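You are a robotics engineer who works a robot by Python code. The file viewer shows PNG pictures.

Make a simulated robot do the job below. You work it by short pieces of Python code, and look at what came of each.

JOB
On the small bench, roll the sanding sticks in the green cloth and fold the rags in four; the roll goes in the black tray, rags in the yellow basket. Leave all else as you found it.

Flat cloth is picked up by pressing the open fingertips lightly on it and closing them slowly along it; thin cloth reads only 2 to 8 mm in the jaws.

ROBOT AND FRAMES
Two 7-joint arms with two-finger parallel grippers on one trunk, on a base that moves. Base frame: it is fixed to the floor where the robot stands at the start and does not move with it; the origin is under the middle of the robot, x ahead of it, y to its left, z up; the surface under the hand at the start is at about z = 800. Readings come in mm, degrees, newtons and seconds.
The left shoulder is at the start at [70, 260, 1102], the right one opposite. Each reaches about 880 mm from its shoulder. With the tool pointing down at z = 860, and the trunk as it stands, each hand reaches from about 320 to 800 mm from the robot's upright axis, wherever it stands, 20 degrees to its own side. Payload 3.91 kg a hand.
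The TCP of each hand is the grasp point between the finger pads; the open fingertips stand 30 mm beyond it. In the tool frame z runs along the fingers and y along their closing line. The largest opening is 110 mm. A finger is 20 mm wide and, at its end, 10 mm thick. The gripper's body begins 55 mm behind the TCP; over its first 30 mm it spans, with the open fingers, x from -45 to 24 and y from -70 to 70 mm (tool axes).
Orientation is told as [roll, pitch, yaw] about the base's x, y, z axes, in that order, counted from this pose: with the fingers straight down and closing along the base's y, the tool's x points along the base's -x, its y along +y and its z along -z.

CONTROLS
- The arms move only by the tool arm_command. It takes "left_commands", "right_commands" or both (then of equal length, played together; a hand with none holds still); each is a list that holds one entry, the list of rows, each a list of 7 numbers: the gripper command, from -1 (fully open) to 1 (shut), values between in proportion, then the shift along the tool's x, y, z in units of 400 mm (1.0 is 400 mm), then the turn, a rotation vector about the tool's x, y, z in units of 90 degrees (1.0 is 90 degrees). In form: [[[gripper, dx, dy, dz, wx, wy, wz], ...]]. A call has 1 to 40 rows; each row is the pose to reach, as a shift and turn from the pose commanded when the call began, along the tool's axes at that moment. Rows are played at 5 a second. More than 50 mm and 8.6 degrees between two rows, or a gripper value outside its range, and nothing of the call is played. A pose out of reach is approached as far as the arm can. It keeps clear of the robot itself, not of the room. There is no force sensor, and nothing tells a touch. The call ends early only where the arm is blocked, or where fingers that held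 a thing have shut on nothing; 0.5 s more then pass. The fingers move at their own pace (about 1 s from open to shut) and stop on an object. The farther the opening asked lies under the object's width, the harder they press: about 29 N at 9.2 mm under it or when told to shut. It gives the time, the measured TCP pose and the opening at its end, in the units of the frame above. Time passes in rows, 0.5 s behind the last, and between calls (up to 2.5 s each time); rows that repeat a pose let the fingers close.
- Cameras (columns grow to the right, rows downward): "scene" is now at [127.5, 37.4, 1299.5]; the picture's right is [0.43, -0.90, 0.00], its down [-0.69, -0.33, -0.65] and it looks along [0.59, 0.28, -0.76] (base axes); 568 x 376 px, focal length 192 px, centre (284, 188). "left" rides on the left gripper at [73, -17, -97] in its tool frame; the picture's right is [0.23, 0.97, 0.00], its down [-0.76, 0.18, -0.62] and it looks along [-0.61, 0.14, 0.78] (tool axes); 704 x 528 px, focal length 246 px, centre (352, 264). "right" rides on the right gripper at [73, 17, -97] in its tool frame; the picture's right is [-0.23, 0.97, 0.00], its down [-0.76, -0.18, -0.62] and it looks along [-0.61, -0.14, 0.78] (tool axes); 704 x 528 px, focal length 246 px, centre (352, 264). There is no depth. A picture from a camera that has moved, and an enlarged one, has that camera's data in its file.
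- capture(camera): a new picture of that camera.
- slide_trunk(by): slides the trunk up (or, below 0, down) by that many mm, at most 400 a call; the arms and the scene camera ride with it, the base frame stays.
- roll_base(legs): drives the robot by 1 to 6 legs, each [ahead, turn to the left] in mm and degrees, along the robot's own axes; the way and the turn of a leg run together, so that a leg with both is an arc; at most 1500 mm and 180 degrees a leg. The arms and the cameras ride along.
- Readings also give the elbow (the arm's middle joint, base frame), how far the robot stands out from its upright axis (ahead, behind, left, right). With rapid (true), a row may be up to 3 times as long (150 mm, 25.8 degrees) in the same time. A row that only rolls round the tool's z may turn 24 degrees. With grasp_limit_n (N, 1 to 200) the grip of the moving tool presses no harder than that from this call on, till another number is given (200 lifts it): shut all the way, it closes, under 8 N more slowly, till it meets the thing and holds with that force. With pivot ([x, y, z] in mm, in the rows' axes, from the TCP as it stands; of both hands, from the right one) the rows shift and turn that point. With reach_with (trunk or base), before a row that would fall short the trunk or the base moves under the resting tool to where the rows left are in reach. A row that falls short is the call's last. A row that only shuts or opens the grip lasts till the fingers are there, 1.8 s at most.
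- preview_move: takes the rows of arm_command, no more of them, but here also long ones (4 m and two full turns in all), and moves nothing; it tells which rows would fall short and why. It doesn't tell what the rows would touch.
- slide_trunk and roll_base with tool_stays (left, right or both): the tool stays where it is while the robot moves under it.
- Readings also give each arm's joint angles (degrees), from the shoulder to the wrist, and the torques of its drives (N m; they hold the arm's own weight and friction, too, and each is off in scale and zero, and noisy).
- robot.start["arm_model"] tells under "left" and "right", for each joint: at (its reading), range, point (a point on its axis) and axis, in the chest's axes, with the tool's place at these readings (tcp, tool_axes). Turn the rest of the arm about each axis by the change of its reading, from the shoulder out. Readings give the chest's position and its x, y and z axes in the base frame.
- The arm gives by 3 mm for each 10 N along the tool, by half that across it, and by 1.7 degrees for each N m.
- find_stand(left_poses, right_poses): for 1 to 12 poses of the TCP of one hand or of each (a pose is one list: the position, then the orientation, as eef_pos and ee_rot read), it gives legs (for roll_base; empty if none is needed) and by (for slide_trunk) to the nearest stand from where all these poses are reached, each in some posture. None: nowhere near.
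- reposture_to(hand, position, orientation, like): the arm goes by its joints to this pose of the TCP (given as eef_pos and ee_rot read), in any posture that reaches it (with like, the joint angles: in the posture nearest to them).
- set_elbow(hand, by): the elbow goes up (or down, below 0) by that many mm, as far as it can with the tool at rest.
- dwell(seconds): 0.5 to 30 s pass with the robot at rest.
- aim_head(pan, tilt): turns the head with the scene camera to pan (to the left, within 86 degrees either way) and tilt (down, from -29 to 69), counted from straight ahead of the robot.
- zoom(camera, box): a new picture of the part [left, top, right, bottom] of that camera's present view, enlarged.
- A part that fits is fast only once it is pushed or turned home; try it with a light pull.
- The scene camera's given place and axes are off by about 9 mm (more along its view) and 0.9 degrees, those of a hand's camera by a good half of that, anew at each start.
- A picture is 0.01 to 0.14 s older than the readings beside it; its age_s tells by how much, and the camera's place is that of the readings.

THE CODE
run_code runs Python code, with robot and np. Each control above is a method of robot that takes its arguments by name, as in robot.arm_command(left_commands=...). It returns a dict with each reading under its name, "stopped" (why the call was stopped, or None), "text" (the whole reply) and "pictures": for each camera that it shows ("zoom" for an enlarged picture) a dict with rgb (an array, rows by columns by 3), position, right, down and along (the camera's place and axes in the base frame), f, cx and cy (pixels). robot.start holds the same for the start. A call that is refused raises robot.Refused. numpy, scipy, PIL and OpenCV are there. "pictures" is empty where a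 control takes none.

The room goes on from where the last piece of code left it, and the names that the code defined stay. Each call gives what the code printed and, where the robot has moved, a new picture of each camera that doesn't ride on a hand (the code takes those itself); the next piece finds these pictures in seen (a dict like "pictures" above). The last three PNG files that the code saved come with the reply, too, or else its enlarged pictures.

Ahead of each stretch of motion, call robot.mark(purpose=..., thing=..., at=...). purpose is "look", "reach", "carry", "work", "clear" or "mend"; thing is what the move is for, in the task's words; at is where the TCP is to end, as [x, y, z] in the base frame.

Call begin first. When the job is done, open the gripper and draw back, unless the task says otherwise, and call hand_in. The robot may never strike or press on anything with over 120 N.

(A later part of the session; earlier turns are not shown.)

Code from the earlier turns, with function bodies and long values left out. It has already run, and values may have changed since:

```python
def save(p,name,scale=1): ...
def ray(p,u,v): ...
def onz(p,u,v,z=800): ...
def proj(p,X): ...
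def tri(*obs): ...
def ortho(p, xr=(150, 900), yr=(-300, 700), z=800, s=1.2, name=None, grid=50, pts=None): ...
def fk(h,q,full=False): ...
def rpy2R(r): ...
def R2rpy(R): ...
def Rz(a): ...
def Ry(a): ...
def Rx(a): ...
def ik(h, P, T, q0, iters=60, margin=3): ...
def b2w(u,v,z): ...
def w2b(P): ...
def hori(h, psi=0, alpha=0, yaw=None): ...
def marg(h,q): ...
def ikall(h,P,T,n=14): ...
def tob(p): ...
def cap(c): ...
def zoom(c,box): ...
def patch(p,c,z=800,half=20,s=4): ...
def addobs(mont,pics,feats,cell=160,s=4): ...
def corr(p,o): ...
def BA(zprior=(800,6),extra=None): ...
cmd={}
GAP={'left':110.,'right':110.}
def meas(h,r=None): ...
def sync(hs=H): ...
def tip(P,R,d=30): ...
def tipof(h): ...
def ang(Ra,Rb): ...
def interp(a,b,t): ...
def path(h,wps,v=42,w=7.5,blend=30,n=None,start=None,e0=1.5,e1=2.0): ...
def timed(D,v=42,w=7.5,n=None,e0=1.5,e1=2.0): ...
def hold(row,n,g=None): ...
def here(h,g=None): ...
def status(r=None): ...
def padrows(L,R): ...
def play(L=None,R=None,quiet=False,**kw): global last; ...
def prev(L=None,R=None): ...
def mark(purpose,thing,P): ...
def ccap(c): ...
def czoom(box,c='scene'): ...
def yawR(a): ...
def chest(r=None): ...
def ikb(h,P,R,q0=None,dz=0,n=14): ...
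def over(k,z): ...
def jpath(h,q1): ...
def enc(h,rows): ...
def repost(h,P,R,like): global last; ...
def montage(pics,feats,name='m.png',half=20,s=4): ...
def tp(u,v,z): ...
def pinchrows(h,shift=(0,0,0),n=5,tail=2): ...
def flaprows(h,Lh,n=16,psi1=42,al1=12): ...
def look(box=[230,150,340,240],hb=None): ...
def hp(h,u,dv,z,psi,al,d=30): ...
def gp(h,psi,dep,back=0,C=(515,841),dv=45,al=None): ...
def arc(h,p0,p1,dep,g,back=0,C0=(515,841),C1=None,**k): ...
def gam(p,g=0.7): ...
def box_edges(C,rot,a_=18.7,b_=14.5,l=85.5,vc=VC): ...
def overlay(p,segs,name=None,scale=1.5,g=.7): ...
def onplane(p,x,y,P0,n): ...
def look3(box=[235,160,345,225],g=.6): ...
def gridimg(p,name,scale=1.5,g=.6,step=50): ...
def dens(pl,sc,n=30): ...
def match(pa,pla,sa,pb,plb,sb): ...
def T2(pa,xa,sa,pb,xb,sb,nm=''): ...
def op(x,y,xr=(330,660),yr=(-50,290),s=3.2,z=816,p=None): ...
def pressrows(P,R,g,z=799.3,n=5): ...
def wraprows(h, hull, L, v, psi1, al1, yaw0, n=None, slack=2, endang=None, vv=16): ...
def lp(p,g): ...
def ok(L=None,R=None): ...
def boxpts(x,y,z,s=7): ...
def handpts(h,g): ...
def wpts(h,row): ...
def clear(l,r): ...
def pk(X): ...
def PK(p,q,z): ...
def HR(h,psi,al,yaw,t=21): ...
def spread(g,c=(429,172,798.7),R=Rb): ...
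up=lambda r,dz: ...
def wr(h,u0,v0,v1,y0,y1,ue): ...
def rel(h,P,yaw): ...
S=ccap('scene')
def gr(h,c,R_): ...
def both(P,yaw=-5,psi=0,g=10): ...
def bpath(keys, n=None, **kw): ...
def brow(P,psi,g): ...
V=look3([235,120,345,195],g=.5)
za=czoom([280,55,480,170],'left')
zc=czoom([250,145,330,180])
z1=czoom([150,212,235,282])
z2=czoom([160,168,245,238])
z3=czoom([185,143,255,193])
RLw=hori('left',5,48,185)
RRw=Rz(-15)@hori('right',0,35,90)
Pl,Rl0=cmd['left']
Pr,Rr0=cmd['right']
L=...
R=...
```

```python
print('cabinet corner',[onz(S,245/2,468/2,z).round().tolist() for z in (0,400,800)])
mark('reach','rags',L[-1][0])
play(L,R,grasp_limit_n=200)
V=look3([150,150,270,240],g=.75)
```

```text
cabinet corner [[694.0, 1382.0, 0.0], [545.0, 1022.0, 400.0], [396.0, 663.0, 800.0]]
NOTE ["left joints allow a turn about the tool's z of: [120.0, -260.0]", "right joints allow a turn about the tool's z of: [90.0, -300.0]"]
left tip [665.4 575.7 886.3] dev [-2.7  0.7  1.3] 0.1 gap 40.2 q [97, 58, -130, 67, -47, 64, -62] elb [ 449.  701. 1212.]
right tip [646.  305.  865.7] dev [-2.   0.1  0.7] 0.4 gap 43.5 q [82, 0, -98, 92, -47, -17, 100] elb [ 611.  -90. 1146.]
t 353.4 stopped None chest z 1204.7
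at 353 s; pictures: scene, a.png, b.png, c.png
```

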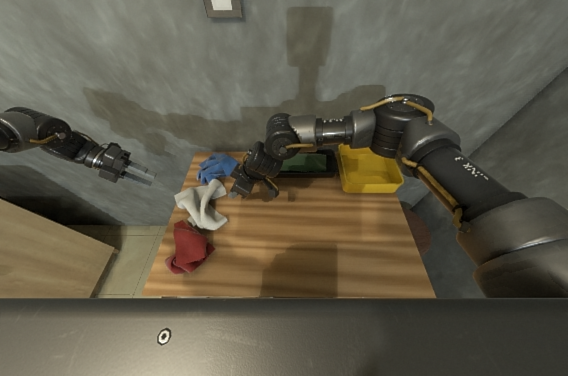

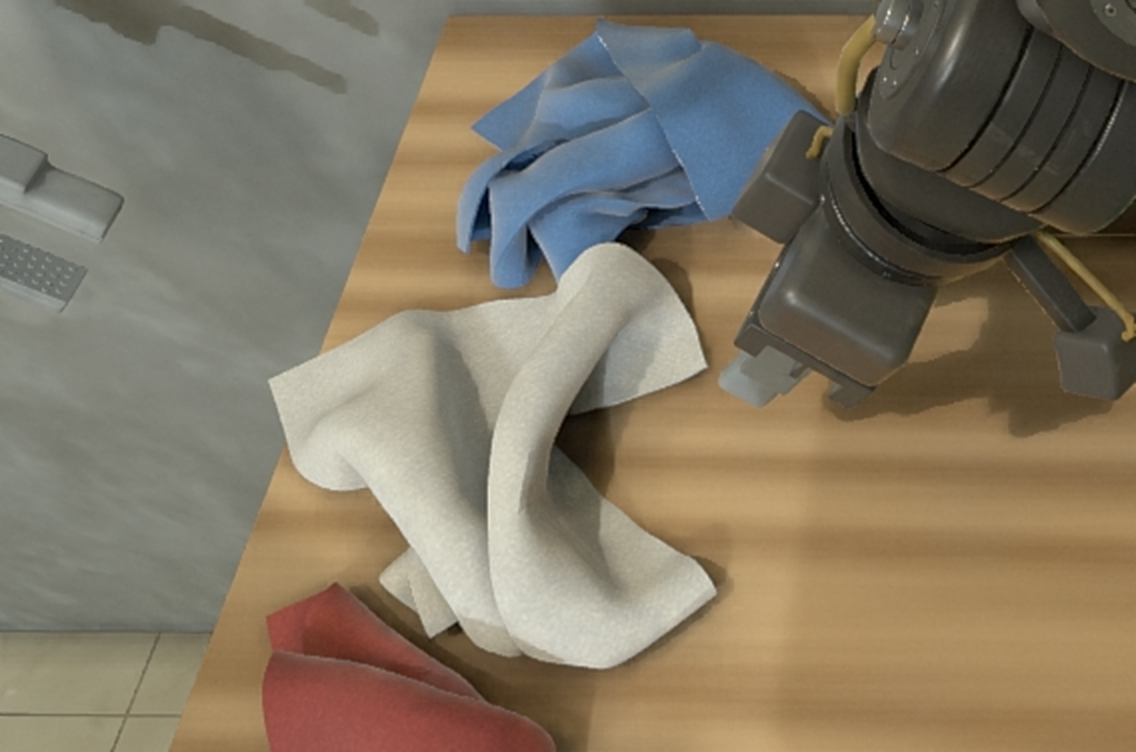

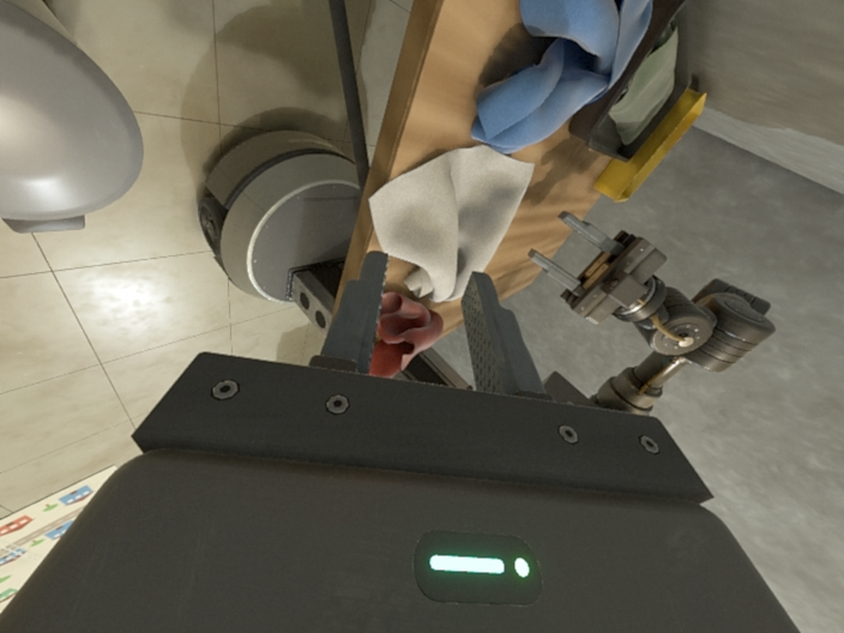

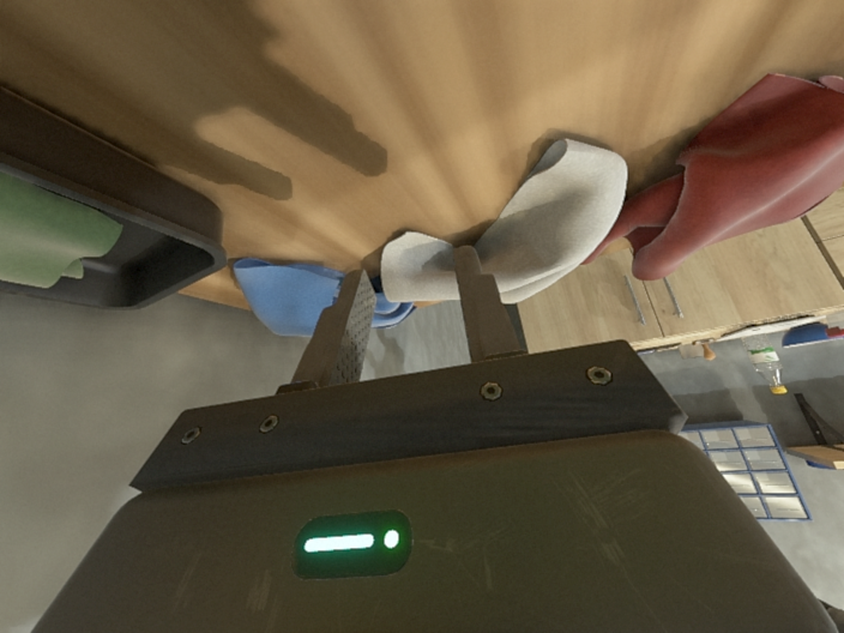

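```python
sync()
za=czoom([290,105,470,265],'left');save(gam(za,.9),'a.png',1.6)
zb=czoom([300,175,440,270],'right');save(gam(zb,.9),'b.png',1.5)
zc=czoom([168,174,236,222]);save(gam(zc,.9),'c.png',2)
```

```text
at 353 s; pictures: a.png, b.png, c.png
```

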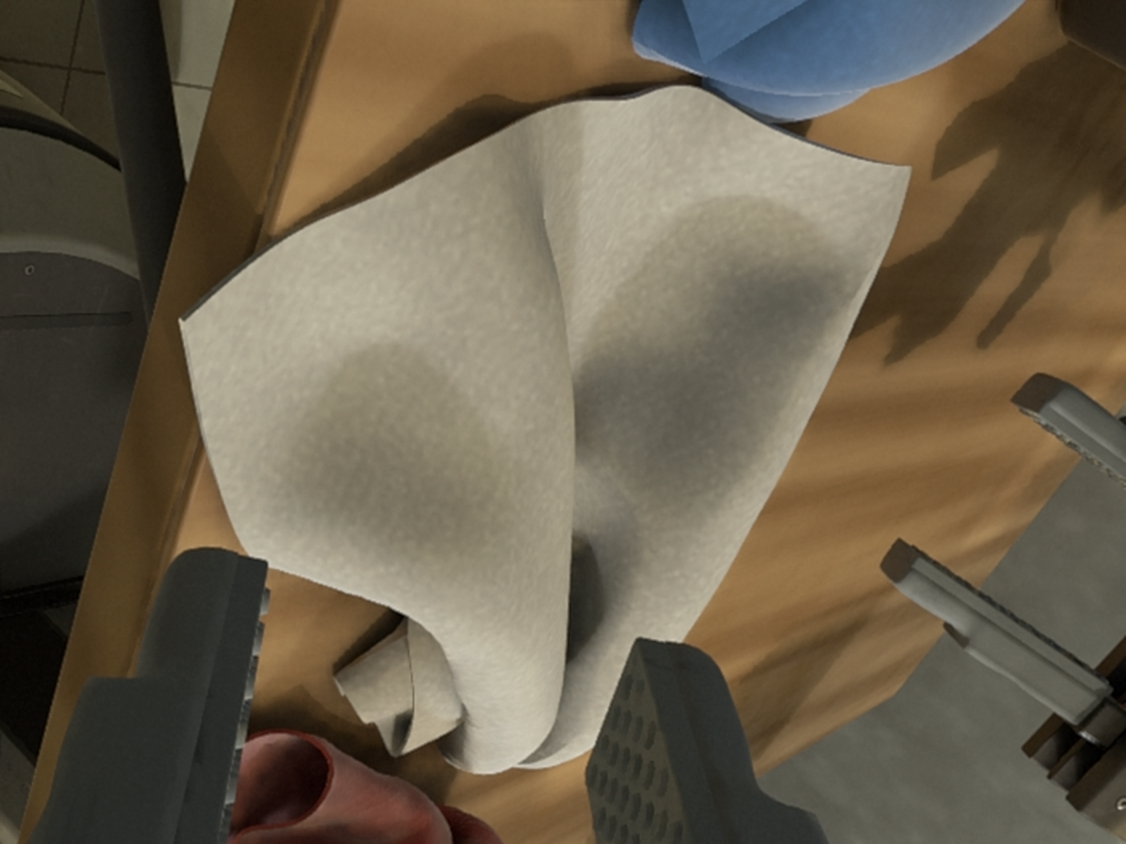

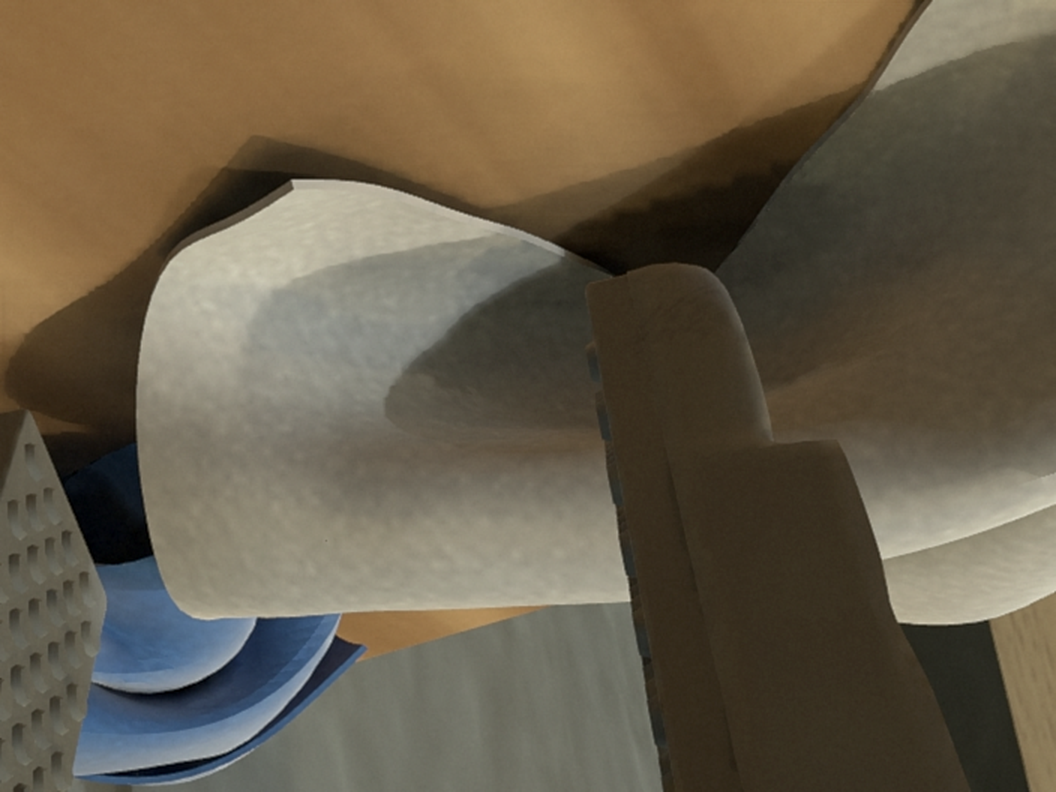

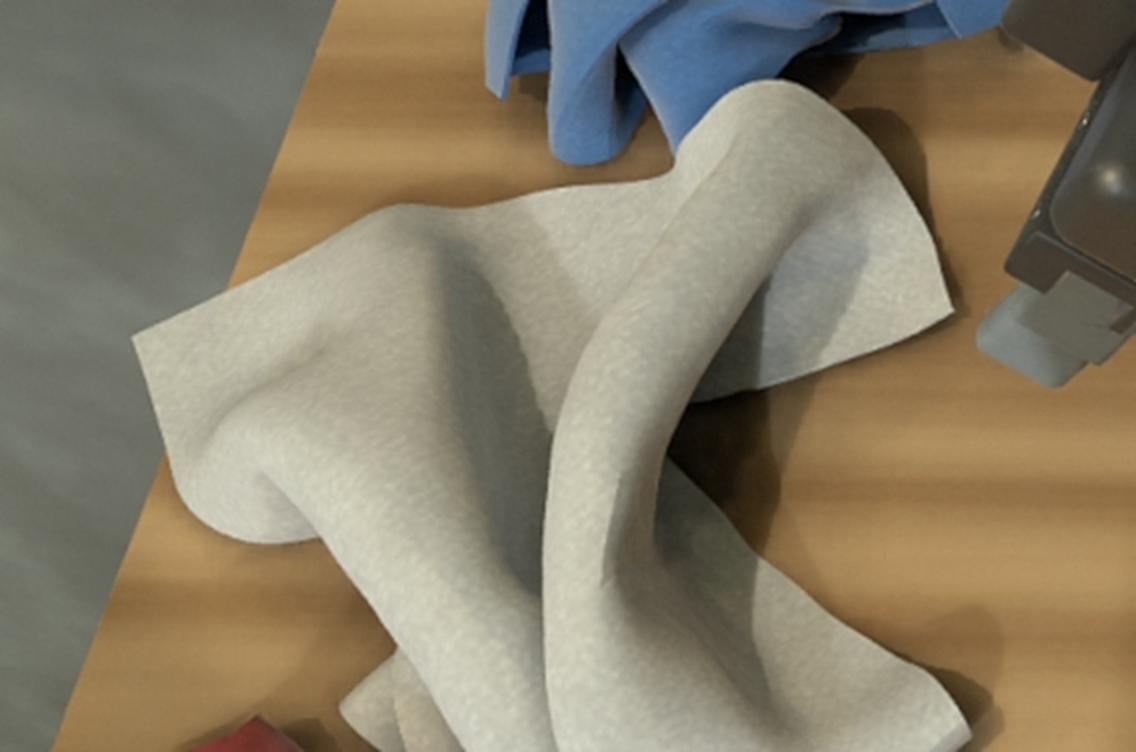

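```python
print(T2(za,(181,320),1.6,zc,(133,337),2,'Lc'))
print(T2(zb,(293,181),1.5,zc,(952,314),2,'Rc'))
V=look3([150,150,270,240],0.8)
```

```text
Lc [659.8 544.5 803.4] 0.3
[659.82649939 544.4880404  803.39332575]
Rc [666.7 351.5 807.3] 0.6
[666.73394915 351.50071434 807.25454792]
at 353 s; pictures: a.png, b.png, c.png
```

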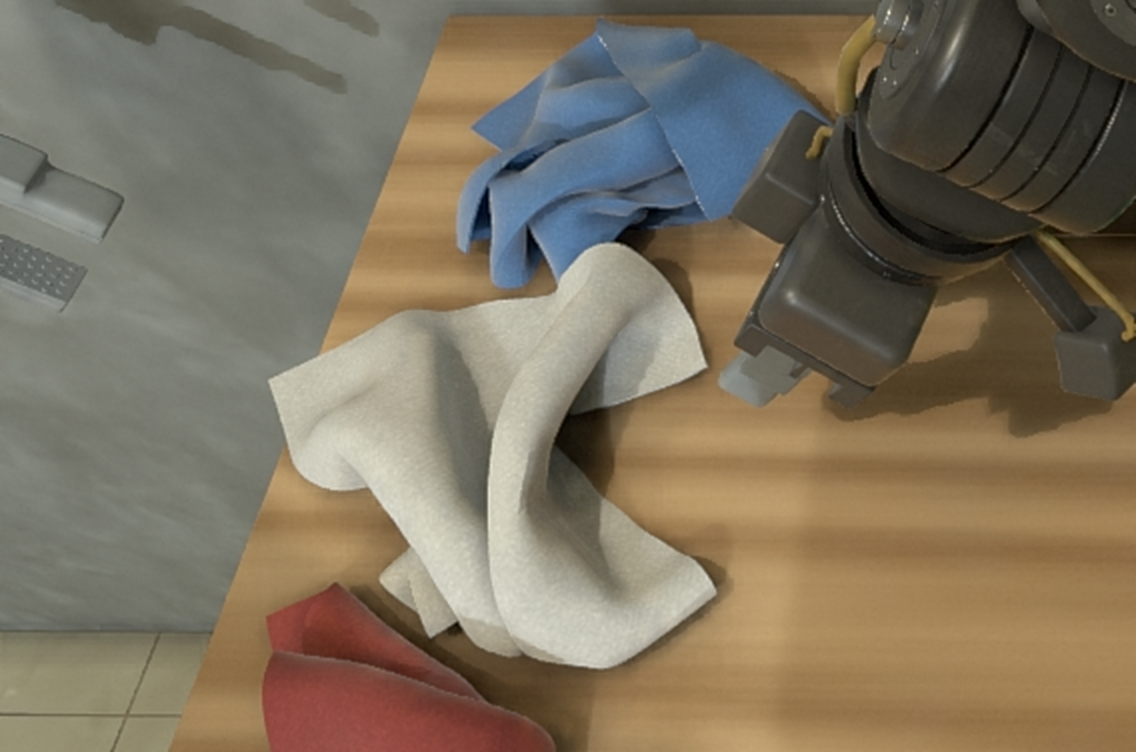

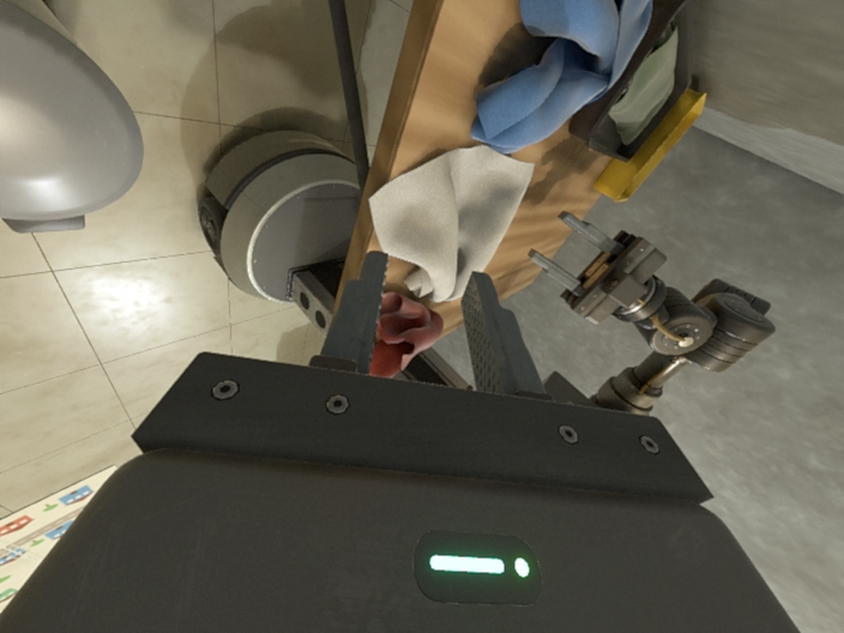

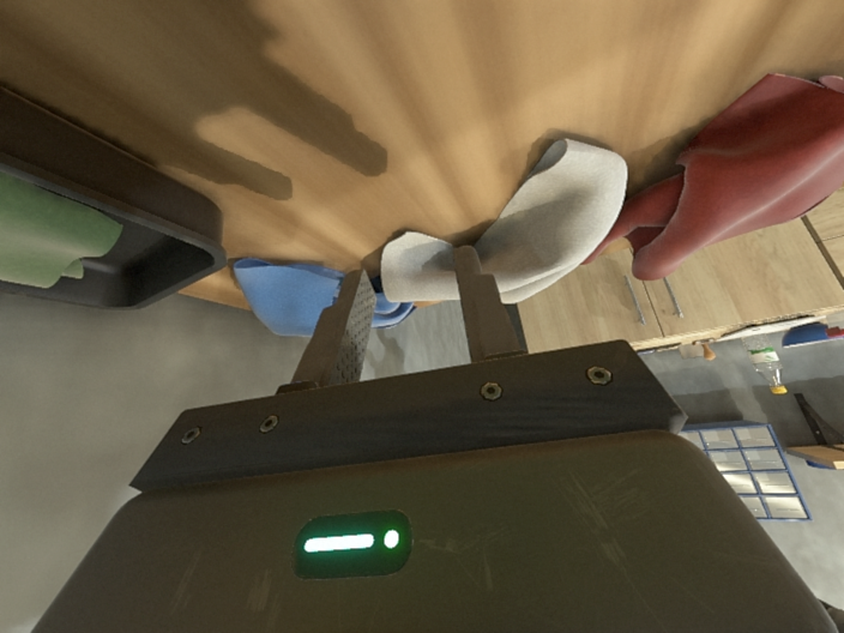

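```python
zb=czoom([290,95,470,260],'right');save(gam(zb,.7),'b.png',1.5)
za=czoom([290,105,460,265],'left');save(gam(za,.8),'a.png',1.6)
zc=czoom([170,178,240,240]);save(gam(zc,.8),'c.png',2)
print(za['rgb'].shape,zb['rgb'].shape,zc['rgb'].shape)
status()
```

```text
(528, 704, 3) (528, 704, 3) (376, 568, 3)
left tip [665.4 575.7 886.3] dev [0. 0. 0.] 0.0 gap 40.2 q [97, 58, -130, 67, -47, 64, -62] elb [ 449.  701. 1212.]
right tip [646.  305.  865.7] dev [0. 0. 0.] 0.0 gap 43.5 q [82, 0, -98, 92, -47, -17, 100] elb [ 611.  -90. 1146.]
t 353.4 stopped None chest z 1204.7
at 353 s; pictures: b.png, a.png, c.png
```

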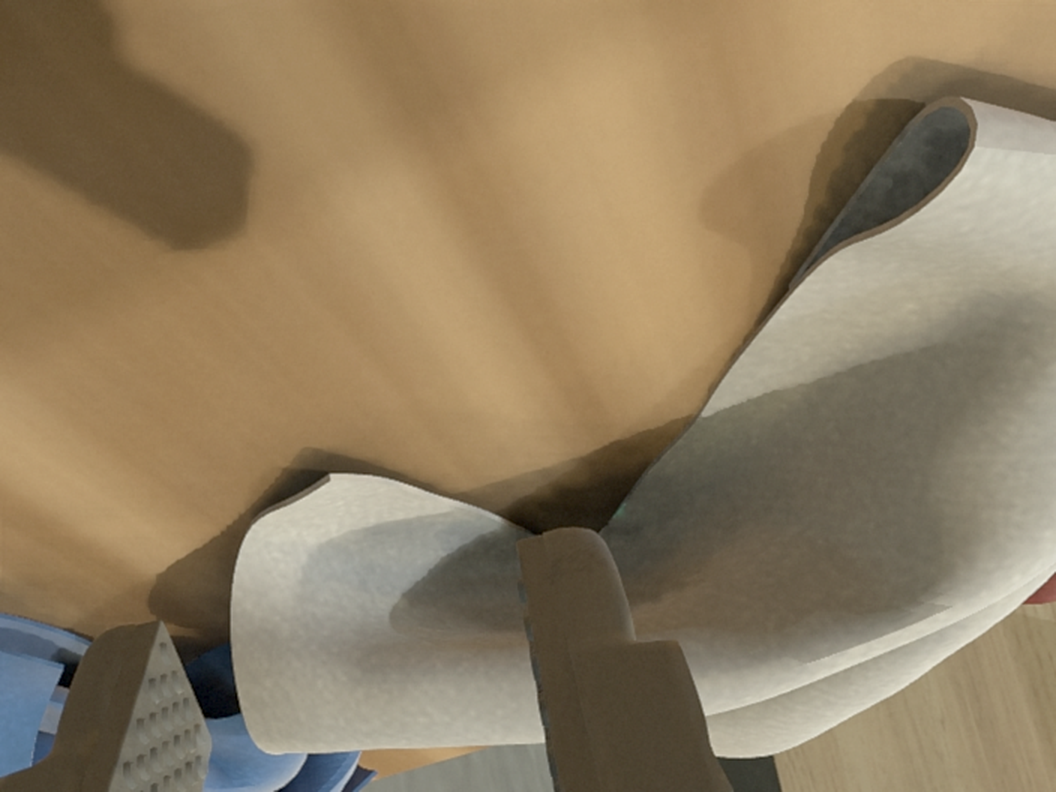

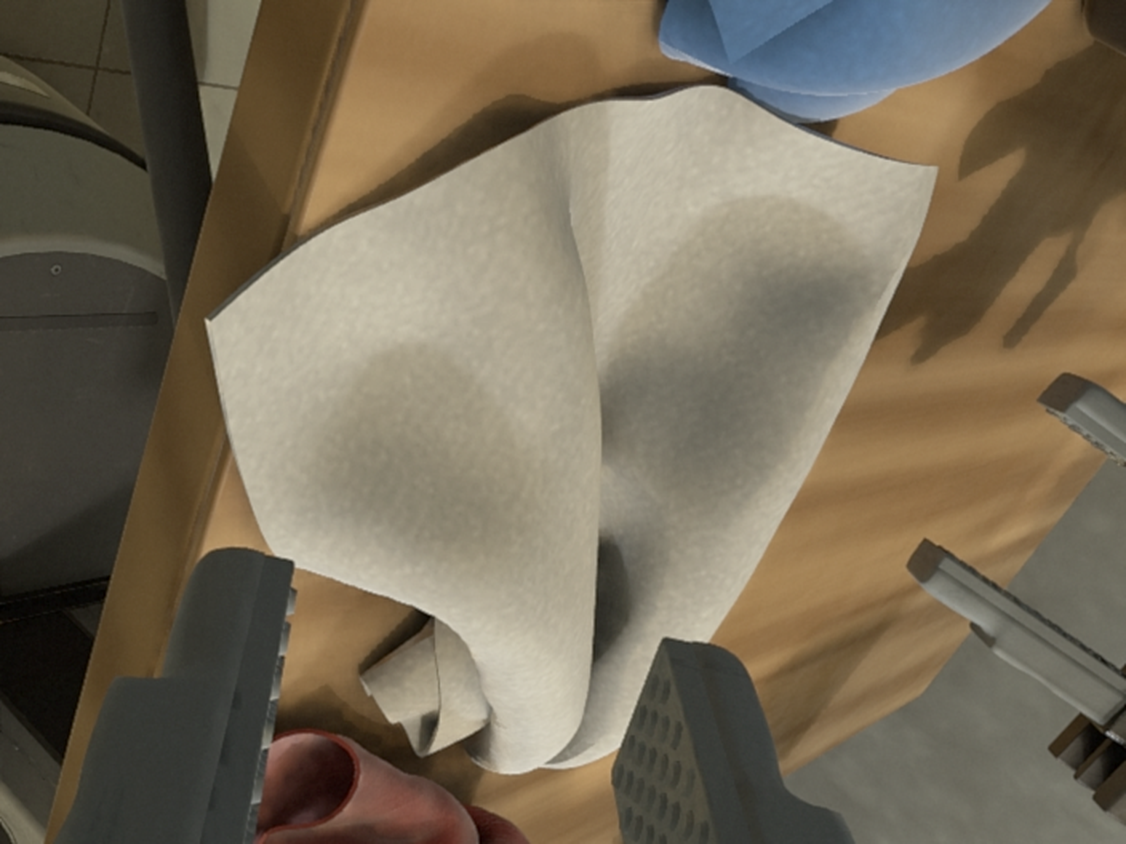

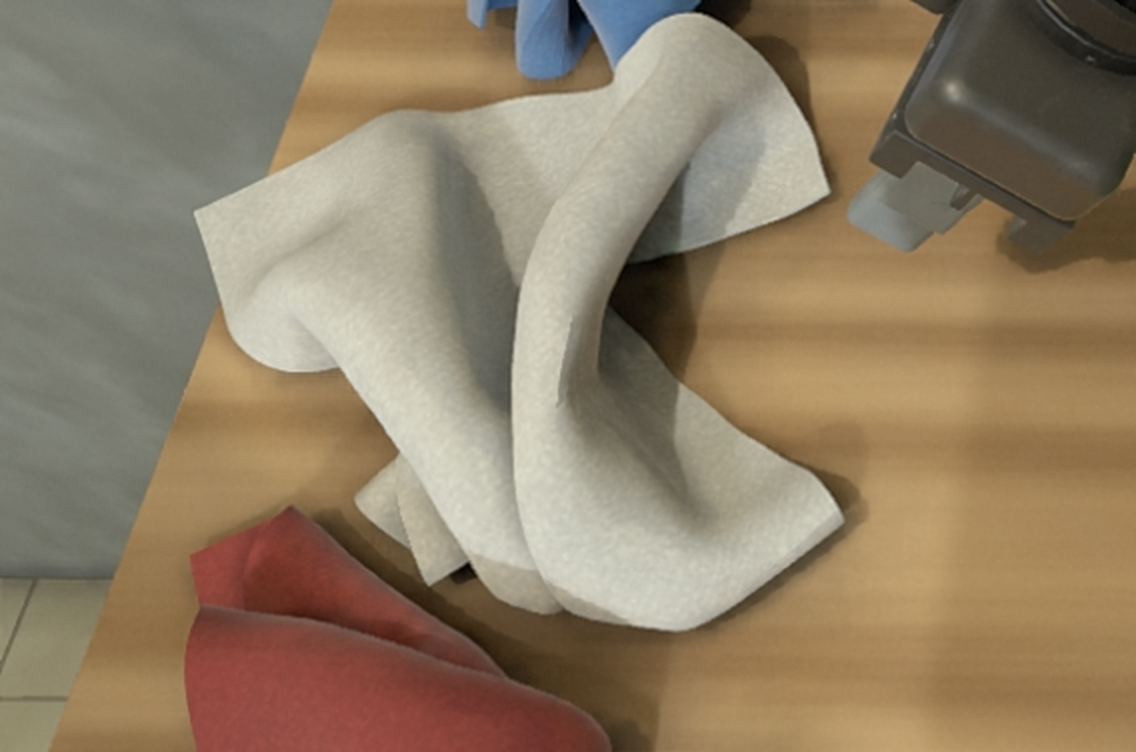

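```python
print('far edge right corner')
E1=match(zb,[(330,474),(300,492),(252,522),(240,550),(232,600),(234,660),(245,720)],1.5,zc,[(829,193),(820,165),(812,125),(795,95),(770,62),(735,30),(700,13),(670,17)],2)
print('near edge right corner')
E2=match(zb,[(370,476),(420,488),(470,505),(520,524)],1.5,zc,[(829,193),(790,212),(740,233),(690,250),(630,263)],2)
print('left corner far edge')
E3=match(za,[(208,320),(250,283),(300,245),(380,203),(470,160),(560,113)],1.6,zc,[(194,212),(260,181),(330,147),(385,115),(410,110),(450,112),(520,97),(600,90)],2)
print('left corner side edge')
E4=match(za,[(216,380),(228,435),(250,495),(272,552)],1.6,zc,[(194,212),(210,265),(228,325),(250,355),(285,372),(340,368)],2)
```

```text
far edge right corner
(np.float64(330.0), np.float64(474.0)) [667.4 351.9 807. ] 0.1 (828, 191)
(np.float64(300.0), np.float64(492.0)) [676.2 356.1 805.3] 0.1 (822, 170)
(np.float64(252.0), np.float64(522.0)) [690.2 361.5 803.8] 0.0 (814, 134)
(np.float64(240.0), np.float64(550.0)) [695.  363.8 807.3] 0.1 (806, 115)
(np.float64(232.0), np.float64(600.0)) [700.7 368.5 814.7] 0.0 (788, 86)
(np.float64(234.0), np.float64(660.0)) [705.5 375.  824.4] 0.1 (762, 55)
(np.float64(245.0), np.float64(720.0)) [710.5 385.6 833.3] 0.0 (722, 24)
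near edge right corner
(np.float64(370.0), np.float64(476.0)) [663.  360.1 804.8] 0.0 (800, 207)
(np.float64(420.0), np.float64(488.0)) [657.3 370.9 804. ] 0.0 (762, 224)
(np.float64(470.0), np.float64(505.0)) [651.3 382.1 804.5] 0.0 (720, 240)
(np.float64(520.0), np.float64(524.0)) [647.3 403.1 800.1] 0.0 (652, 258)
left corner far edge
(np.float64(208.0), np.float64(320.0)) [659.9 544.6 803.6] 0.3 (194, 212)
(np.float64(250.0), np.float64(283.0)) [665.6 537.4 802.9] 0.3 (225, 198)
(np.float64(300.0), np.float64(245.0)) [671.9 528.8 802.6] 0.3 (260, 181)
(np.float64(380.0), np.float64(203.0)) [680.  515.4 804.1] 0.0 (309, 157)
(np.float64(470.0), np.float64(160.0)) [689.3 500.4 806.7] 0.0 (363, 128)
(np.float64(560.0), np.float64(113.0)) [697.6 476.9 803.7] 0.1 (450, 112)
left corner side edge
(np.float64(216.0), np.float64(380.0)) [648.3 537.9 802.3] 0.1 (205, 247)
(np.float64(228.0), np.float64(435.0)) [637.4 531.3 802.3] 0.0 (214, 279)
(np.float64(250.0), np.float64(495.0)) [625.8 523.6 804.6] 0.1 (223, 309)
(np.float64(272.0), np.float64(552.0)) [610.7 511.2 804. ] 0.6 (250, 355)
at 353 s; pictures: none, as the robot has not moved
```

```python
for p in [(350,10),(330,90),(300,215),(215,480),(190,570)]: print(onz(za,p[0]/1.6,p[1]/1.6,800.3).round(1))
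def lowp(E,R,g):
    # TCP for the lower pad's end edge at E
    n=R[:,1]*np.sign(R[2,1]);return tip(np.array(E,float)+n*g/2,R)
Rl=cmd['left'][1];Rl=hori('left',5,48,185)
Rr=Rz(-30)@hori('right',0,30,90)
Lr=path('left',[(lowp((660,562,800),Rl,40),Rl,40),(lowp((658,532.5,785),Rl,40),Rl,None)],v=26,blend=14)
Lr+=[(lowp((658,532,792),Rl,40),Rl,40),(lowp((658,531.5,799.5),Rl,40),Rl,40)]
Lr+=hold(Lr[-1],1)
Pt=np.array([679,388,804.5])
Rr_=path('right',[(tip(Pt+[-5,-9,24],Rr),Rr,36),(tip(Pt+[0,0,6],Rr),Rr,None)],v=24,blend=12,n=len(Lr)-3,e1=1)
Rr_+=[(tip(Pt+[0,0,dz],Rr),Rr,36) for dz in (2.5,0,0)]
print(len(Lr),len(Rr_))
for k in range(1,6):
    Lr.append((Lr[-1][0],Rl,40*(1-k/5)));Rr_.append((Rr_[-1][0],Rr,36*(1-k/5)))
Lr+=hold(Lr[-1],1);Rr_+=hold(Rr_[-1],1)
for l,r in zip(Lr,Rr_):
    wl=wpts('left',l);wr=wpts('right',r)
    m=wl[:,1]<528
    print((l[0]+30*l[1][:,2]).round(1),l[2],'minz over bench',wl[m][:,2].min().round(1) if m.any() else None,'|',(r[0]+30*r[1][:,2]).round(1),r[2],wr[:,2].min().round(1),clear(l,r).round())
ok(Lr,Rr_)
```

```text
[705.  531.1 800.3]
[694.2 530.2 800.3]
[675.4 528.3 800.3]
[626.7 528.9 800.3]
[606.5 528.2 800.3]
9 9
[665.1 572.7 878.3] 40 minz over bench None | [648.5 311.4 862.5] 36 856.7 230.0
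[664.4 564.4 856.4] 40 minz over bench None | [655.1 328.9 853.7] 36 848.1 201.0
[663.6 555.4 832.5] 40 minz over bench None | [662.4 348.  844.1] 36 838.8 169.0
[662.6 541.6 811.6] 40 minz over bench 827.7 | [669.5 367.  834.5] 36 829.4 134.0
[661.4 524.9 802.5] 40 minz over bench 815.6 | [676.2 383.  820.4] 36 815.4 100.0
[661.  519.2 799.6] 40 minz over bench 812.7 | [679.  388.  810.5] 36 805.5 89.0
[661.  518.7 806.6] 40 minz over bench 819.7 | [679. 388. 807.] 36 802.0 90.0
[661.  518.2 814.1] 40 minz over bench 827.2 | [679.  388.  804.5] 36 799.5 92.0
[661.  518.2 814.1] 40 minz over bench 827.2 | [679.  388.  804.5] 36 799.5 92.0
[661.  518.2 814.1] 32.0 minz over bench 824.3 | [679.  388.  804.5] 28.8 799.5 96.0
[661.  518.2 814.1] 24.0 minz over bench 803.8 | [679.  388.  804.5] 21.599999999999998 799.5 100.0
[661.  518.2 814.1] 16.0 minz over bench 806.7 | [679.  388.  804.5] 14.4 799.5 104.0
[661.  518.2 814.1] 7.999999999999998 minz over bench 803.9 | [679.  388.  804.5] 7.199999999999998 799.5 108.0
[661.  518.2 814.1] 0.0 minz over bench 805.3 | [679.  388.  804.5] 0.0 799.5 112.0
[661.  518.2 814.1] 0.0 minz over bench 805.3 | [679.  388.  804.5] 0.0 799.5 112.0
15 rows: every row is in reach
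at 353 s; pictures: scene
```

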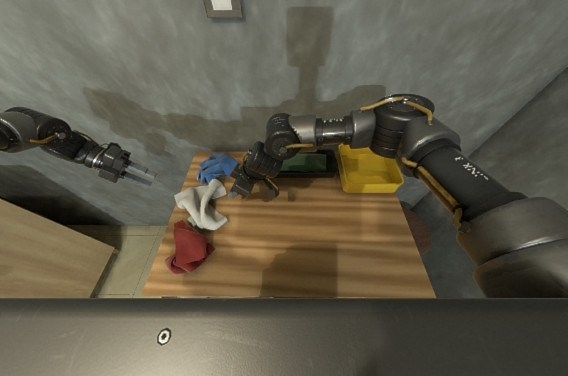

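```python
mark('reach','white rag: two neighbouring corners',Lr[-1][0])
play(Lr[:9],Rr_[:9])
za=czoom([270,170,450,305],'left');save(gam(za,.8),'a.png',1.4)
zb=czoom([250,160,450,310],'right');save(gam(zb,.7),'b.png',1.4)
zc=czoom([170,178,240,240]);save(gam(zc,.8),'c.png',2)
```

```text
NOTE ["left joints allow a turn about the tool's z of: [130.0, -250.0]", "right joints allow a turn about the tool's z of: [100.0, -290.0]"]
left tip [661.9 517.8 813.5] dev [ 0.8 -0.5 -0.5] 0.3 gap 40.2 q [84, 57, -120, 72, -39, 53, -55] elb [ 454.  695. 1161.]
right tip [679.3 388.3 807. ] dev [0.2 0.2 2.4] 0.4 gap 35.5 q [77, -20, -102, 61, -48, -17, 106] elb [ 571.   32. 1118.]
t 355.5 stopped None chest z 1201.4
at 355 s; pictures: scene, a.png, b.png, c.png
```

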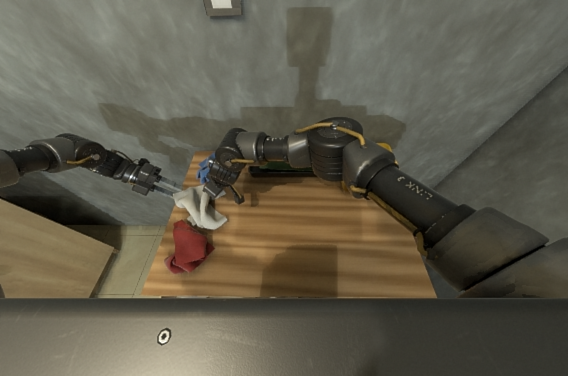

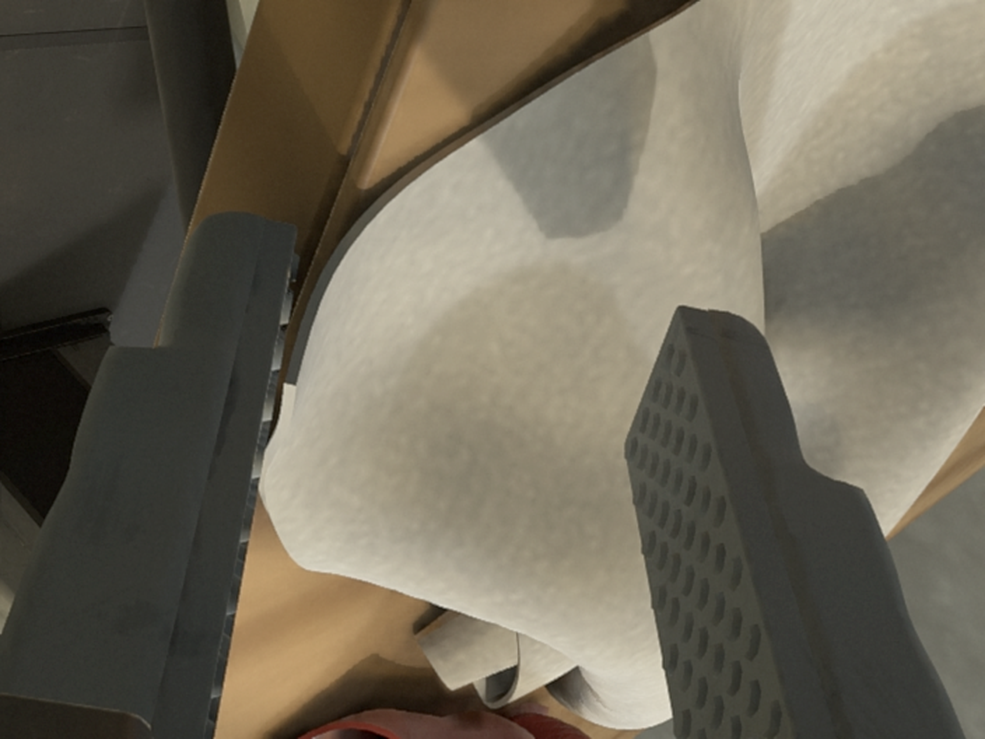

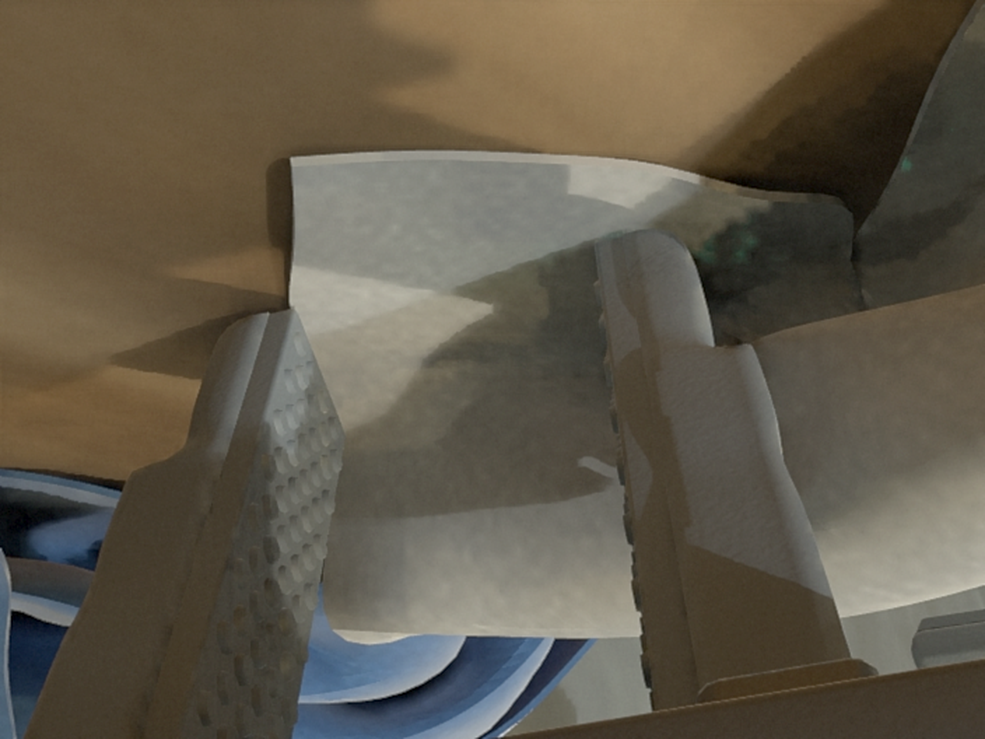

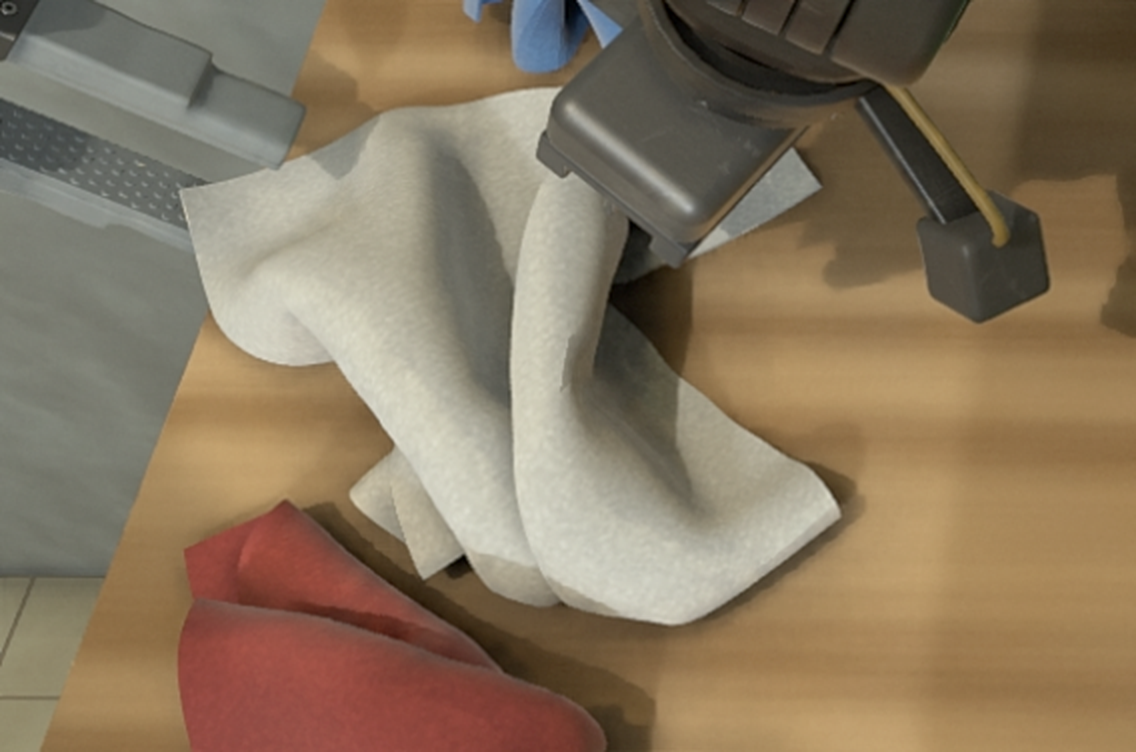

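```python
play(Lr[9:],Rr_[9:])
za=czoom([270,170,450,305],'left');save(gam(za,.8),'a.png',1.4)
zb=czoom([250,160,450,310],'right');save(gam(zb,.7),'b.png',1.4)
zc=czoom([170,178,240,240]);save(gam(zc,.8),'c.png',2)
```

```text
NOTE ["left joints allow a turn about the tool's z of: [130.0, -250.0]", "right joints allow a turn about the tool's z of: [100.0, -290.0]"]
left tip [660.9 517.1 813.7] dev [-0.1 -1.1 -0.4] 0.3 gap 1.9 q [84, 56, -120, 72, -39, 53, -56] elb [ 455.  695. 1162.]
right tip [679.5 388.9 807.5] dev [0.4 0.9 2.9] 0.2 gap 1.8 q [77, -20, -102, 60, -48, -17, 106] elb [ 571.   34. 1119.]
t 367.0 stopped None chest z 1201.3
at 367 s; pictures: scene, a.png, b.png, c.png
```

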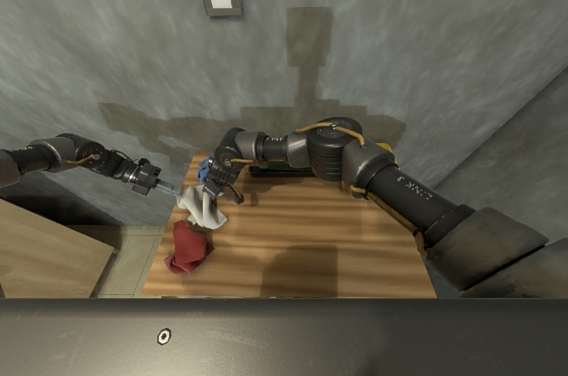

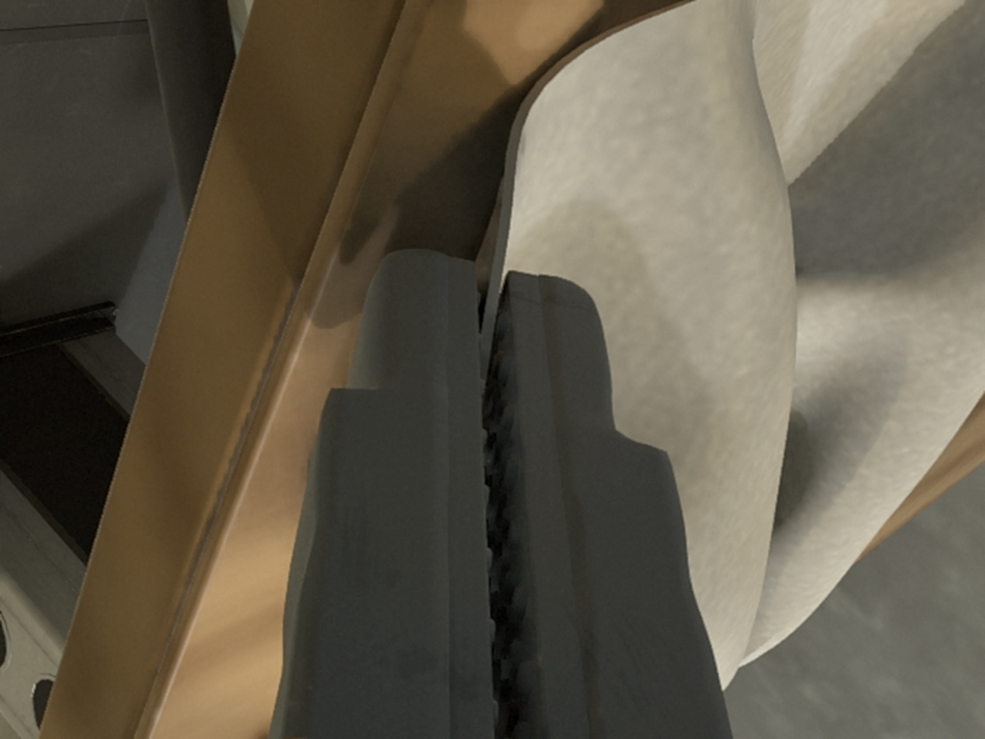

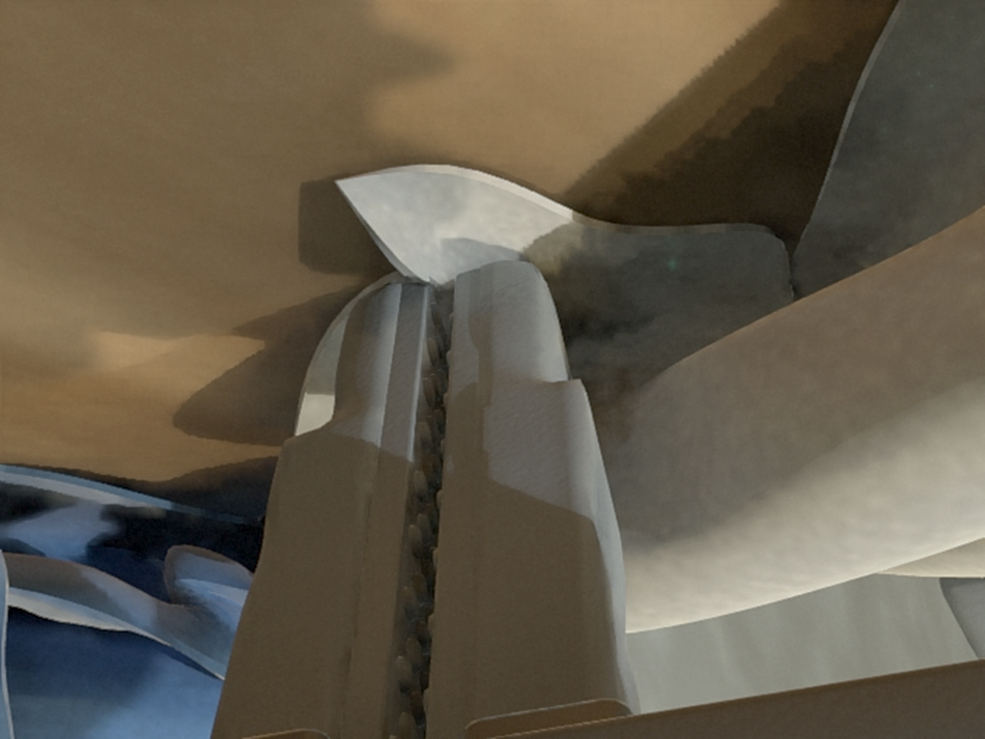

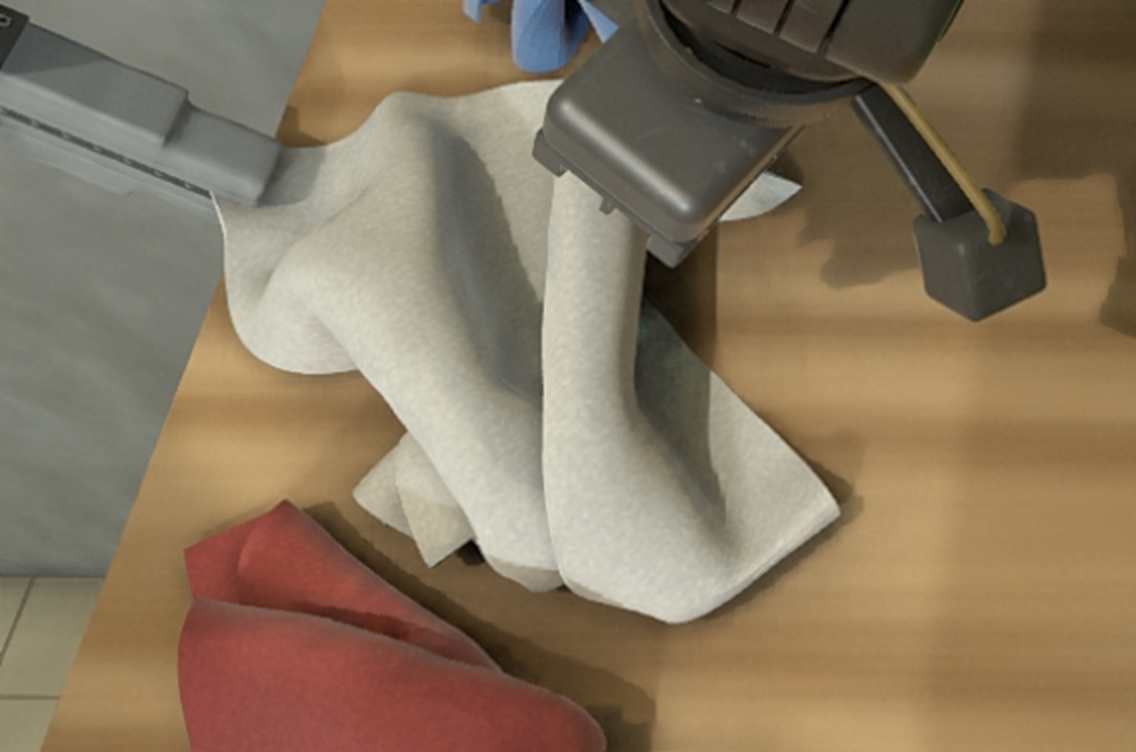

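```python
RlC=Rz(-28)@hori('left',5,42,185)
RrC=hori('right',12,28,90)
def two(wl,wr,**kw):
    a=path('left',wl,**kw);b=path('right',wr,**kw);n=max(len(a),len(b))
    return path('left',wl,n=n,**kw),path('right',wr,n=n,**kw)
def pair(wps,v=42,w=7.5,blend=30,e0=1.5,e1=2.0,start=None):
    """wps: (tipL,RL,tipR,RR); both hands pass their waypoints together"""
    def st(h): return cmd[h] if start is None else start[h][:2]
    K=[(st('left'),st('right'))]+[((tip(a,Ra),Ra),(tip(b,Rb),Rb)) for a,Ra,b,Rb in wps]
    I=lambda A,C,t:(interp(A[0],C[0],t),interp(A[1],C[1],t))
    dist=lambda A,C:max(np.linalg.norm(A[i][0]-C[i][0]) for i in (0,1))
    m=len(K)-1;Ls=[max(dist(K[i],K[i+1]),1e-6) for i in range(m)];bl=blend if hasattr(blend,'__len__') else [blend]*m;D=[]
    for i in range(m):
        a=0 if i==0 else min(.5,bl[i-1]/Ls[i]);b=1 if i==m-1 else 1-min(.5,bl[i]/Ls[i])
        D+=[I(K[i],K[i+1],t) for t in np.linspace(a,b,20)]
        if i<m-1:
            A=I(K[i],K[i+1],b);C=I(K[i+1],K[i+2],min(.5,bl[i]/Ls[i+1]))
            D+=[I(I(A,K[i+1],t),I(K[i+1],C,t),t) for t in np.linspace(0,1,14)[1:-1]]
    s=np.r_[0,np.cumsum([max(dist(D[i],D[i+1])/v,max(ang(D[i][j][1],D[i+1][j][1]) for j in (0,1))/w,1e-7) for i in range(len(D)-1)])]
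    N=max(int(np.ceil(s[-1]+(e0+e1)/2)),2)
    tt=np.linspace(0,N,N*20+1);sp=np.minimum(1,np.minimum((tt+1e-6)/max(e0,1e-6),(N-tt+1e-6)/max(e1,1e-6)));c=np.r_[0,np.cumsum((sp[1:]+sp[:-1])/2)];c=c/c[-1]*s[-1]
    L=[];R=[]
    for k in range(1,N+1):
        x=c[k*20];i=min(len(D)-2,max(0,np.searchsorted(s,x)-1));t=np.clip((x-s[i])/(s[i+1]-s[i]),0,1);q=I(D[i],D[i+1],t)
        L.append((*q[0],GAP['left']));R.append((*q[1],GAP['right']))
    return L,R
def mixR(A,C,t): return interp((np.zeros(3),A),(np.zeros(3),C),t)[1]
def tipof(r): return r[0]+30*r[1][:,2]
Rl0,Rr0=cmd['left'][1],cmd['right'][1]
Lr,Rr_=pair([((650,505,900),mixR(Rl0,RlC,.3),(660,350,895),mixR(Rr0,RrC,.3)),
             ((620,400,1070),RlC,(620,222,1070),RrC),
             ((610,-72,1095),RlC,(610,-252,1095),RrC)],blend=[50,110,0],e1=4)
print(min(clear(l,r) for l,r in zip(Lr,Rr_)))
ok(Lr,Rr_)
st={'left':Lr[-1],'right':Rr_[-1]}
L2,R2=pair([((625,-62,1040),RlC,(625,-268,1040),RrC),((480,-62,930),RlC,(480,-268,930),RrC),((625,-62,820),RlC,(625,-268,820),RrC)],start=st)
ok(Lr+L2,Rr_+R2)
```

```text
115.13552621692733
22 rows: every row is in reach
34 rows: every row is in reach
at 367 s; pictures: scene
```

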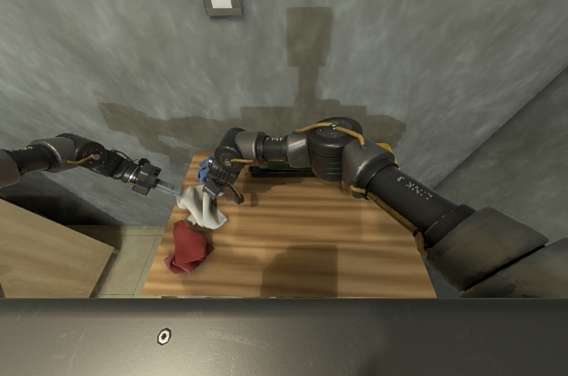

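```python
mark('carry','white rag: lift and spread over the free bench',Lr[-1][0])
play(Lr,Rr_)
a=czoom([290,90,470,250]);save(gam(a,.8),'a.png',2)
l_=ccap('left');r_=ccap('right');save(gam(l_,.8),'b.png',1.3);save(gam(r_,.8),'c.png',1.3)
```

```text
NOTE ["left joints allow a turn about the tool's z of: [210.0, -200.0]", "right joints allow a turn about the tool's z of: [130.0, -210.0]"]
left tip [ 609.   -73.2 1094.4] dev [-1.1 -1.2 -0.6] 0.2 gap 1.9 q [108, -7, -96, 74, -46, 43, -9] elb [ 587.  319. 1313.]
right tip [ 609.5 -254.  1092.6] dev [-0.5 -2.1 -2.5] 0.4 gap 1.8 q [137, 58, -132, 97, -78, 53, 41] elb [ 409. -434. 1351.]
t 371.9 stopped None chest z 1203.4
at 372 s; pictures: scene, a.png, b.png, c.png
```

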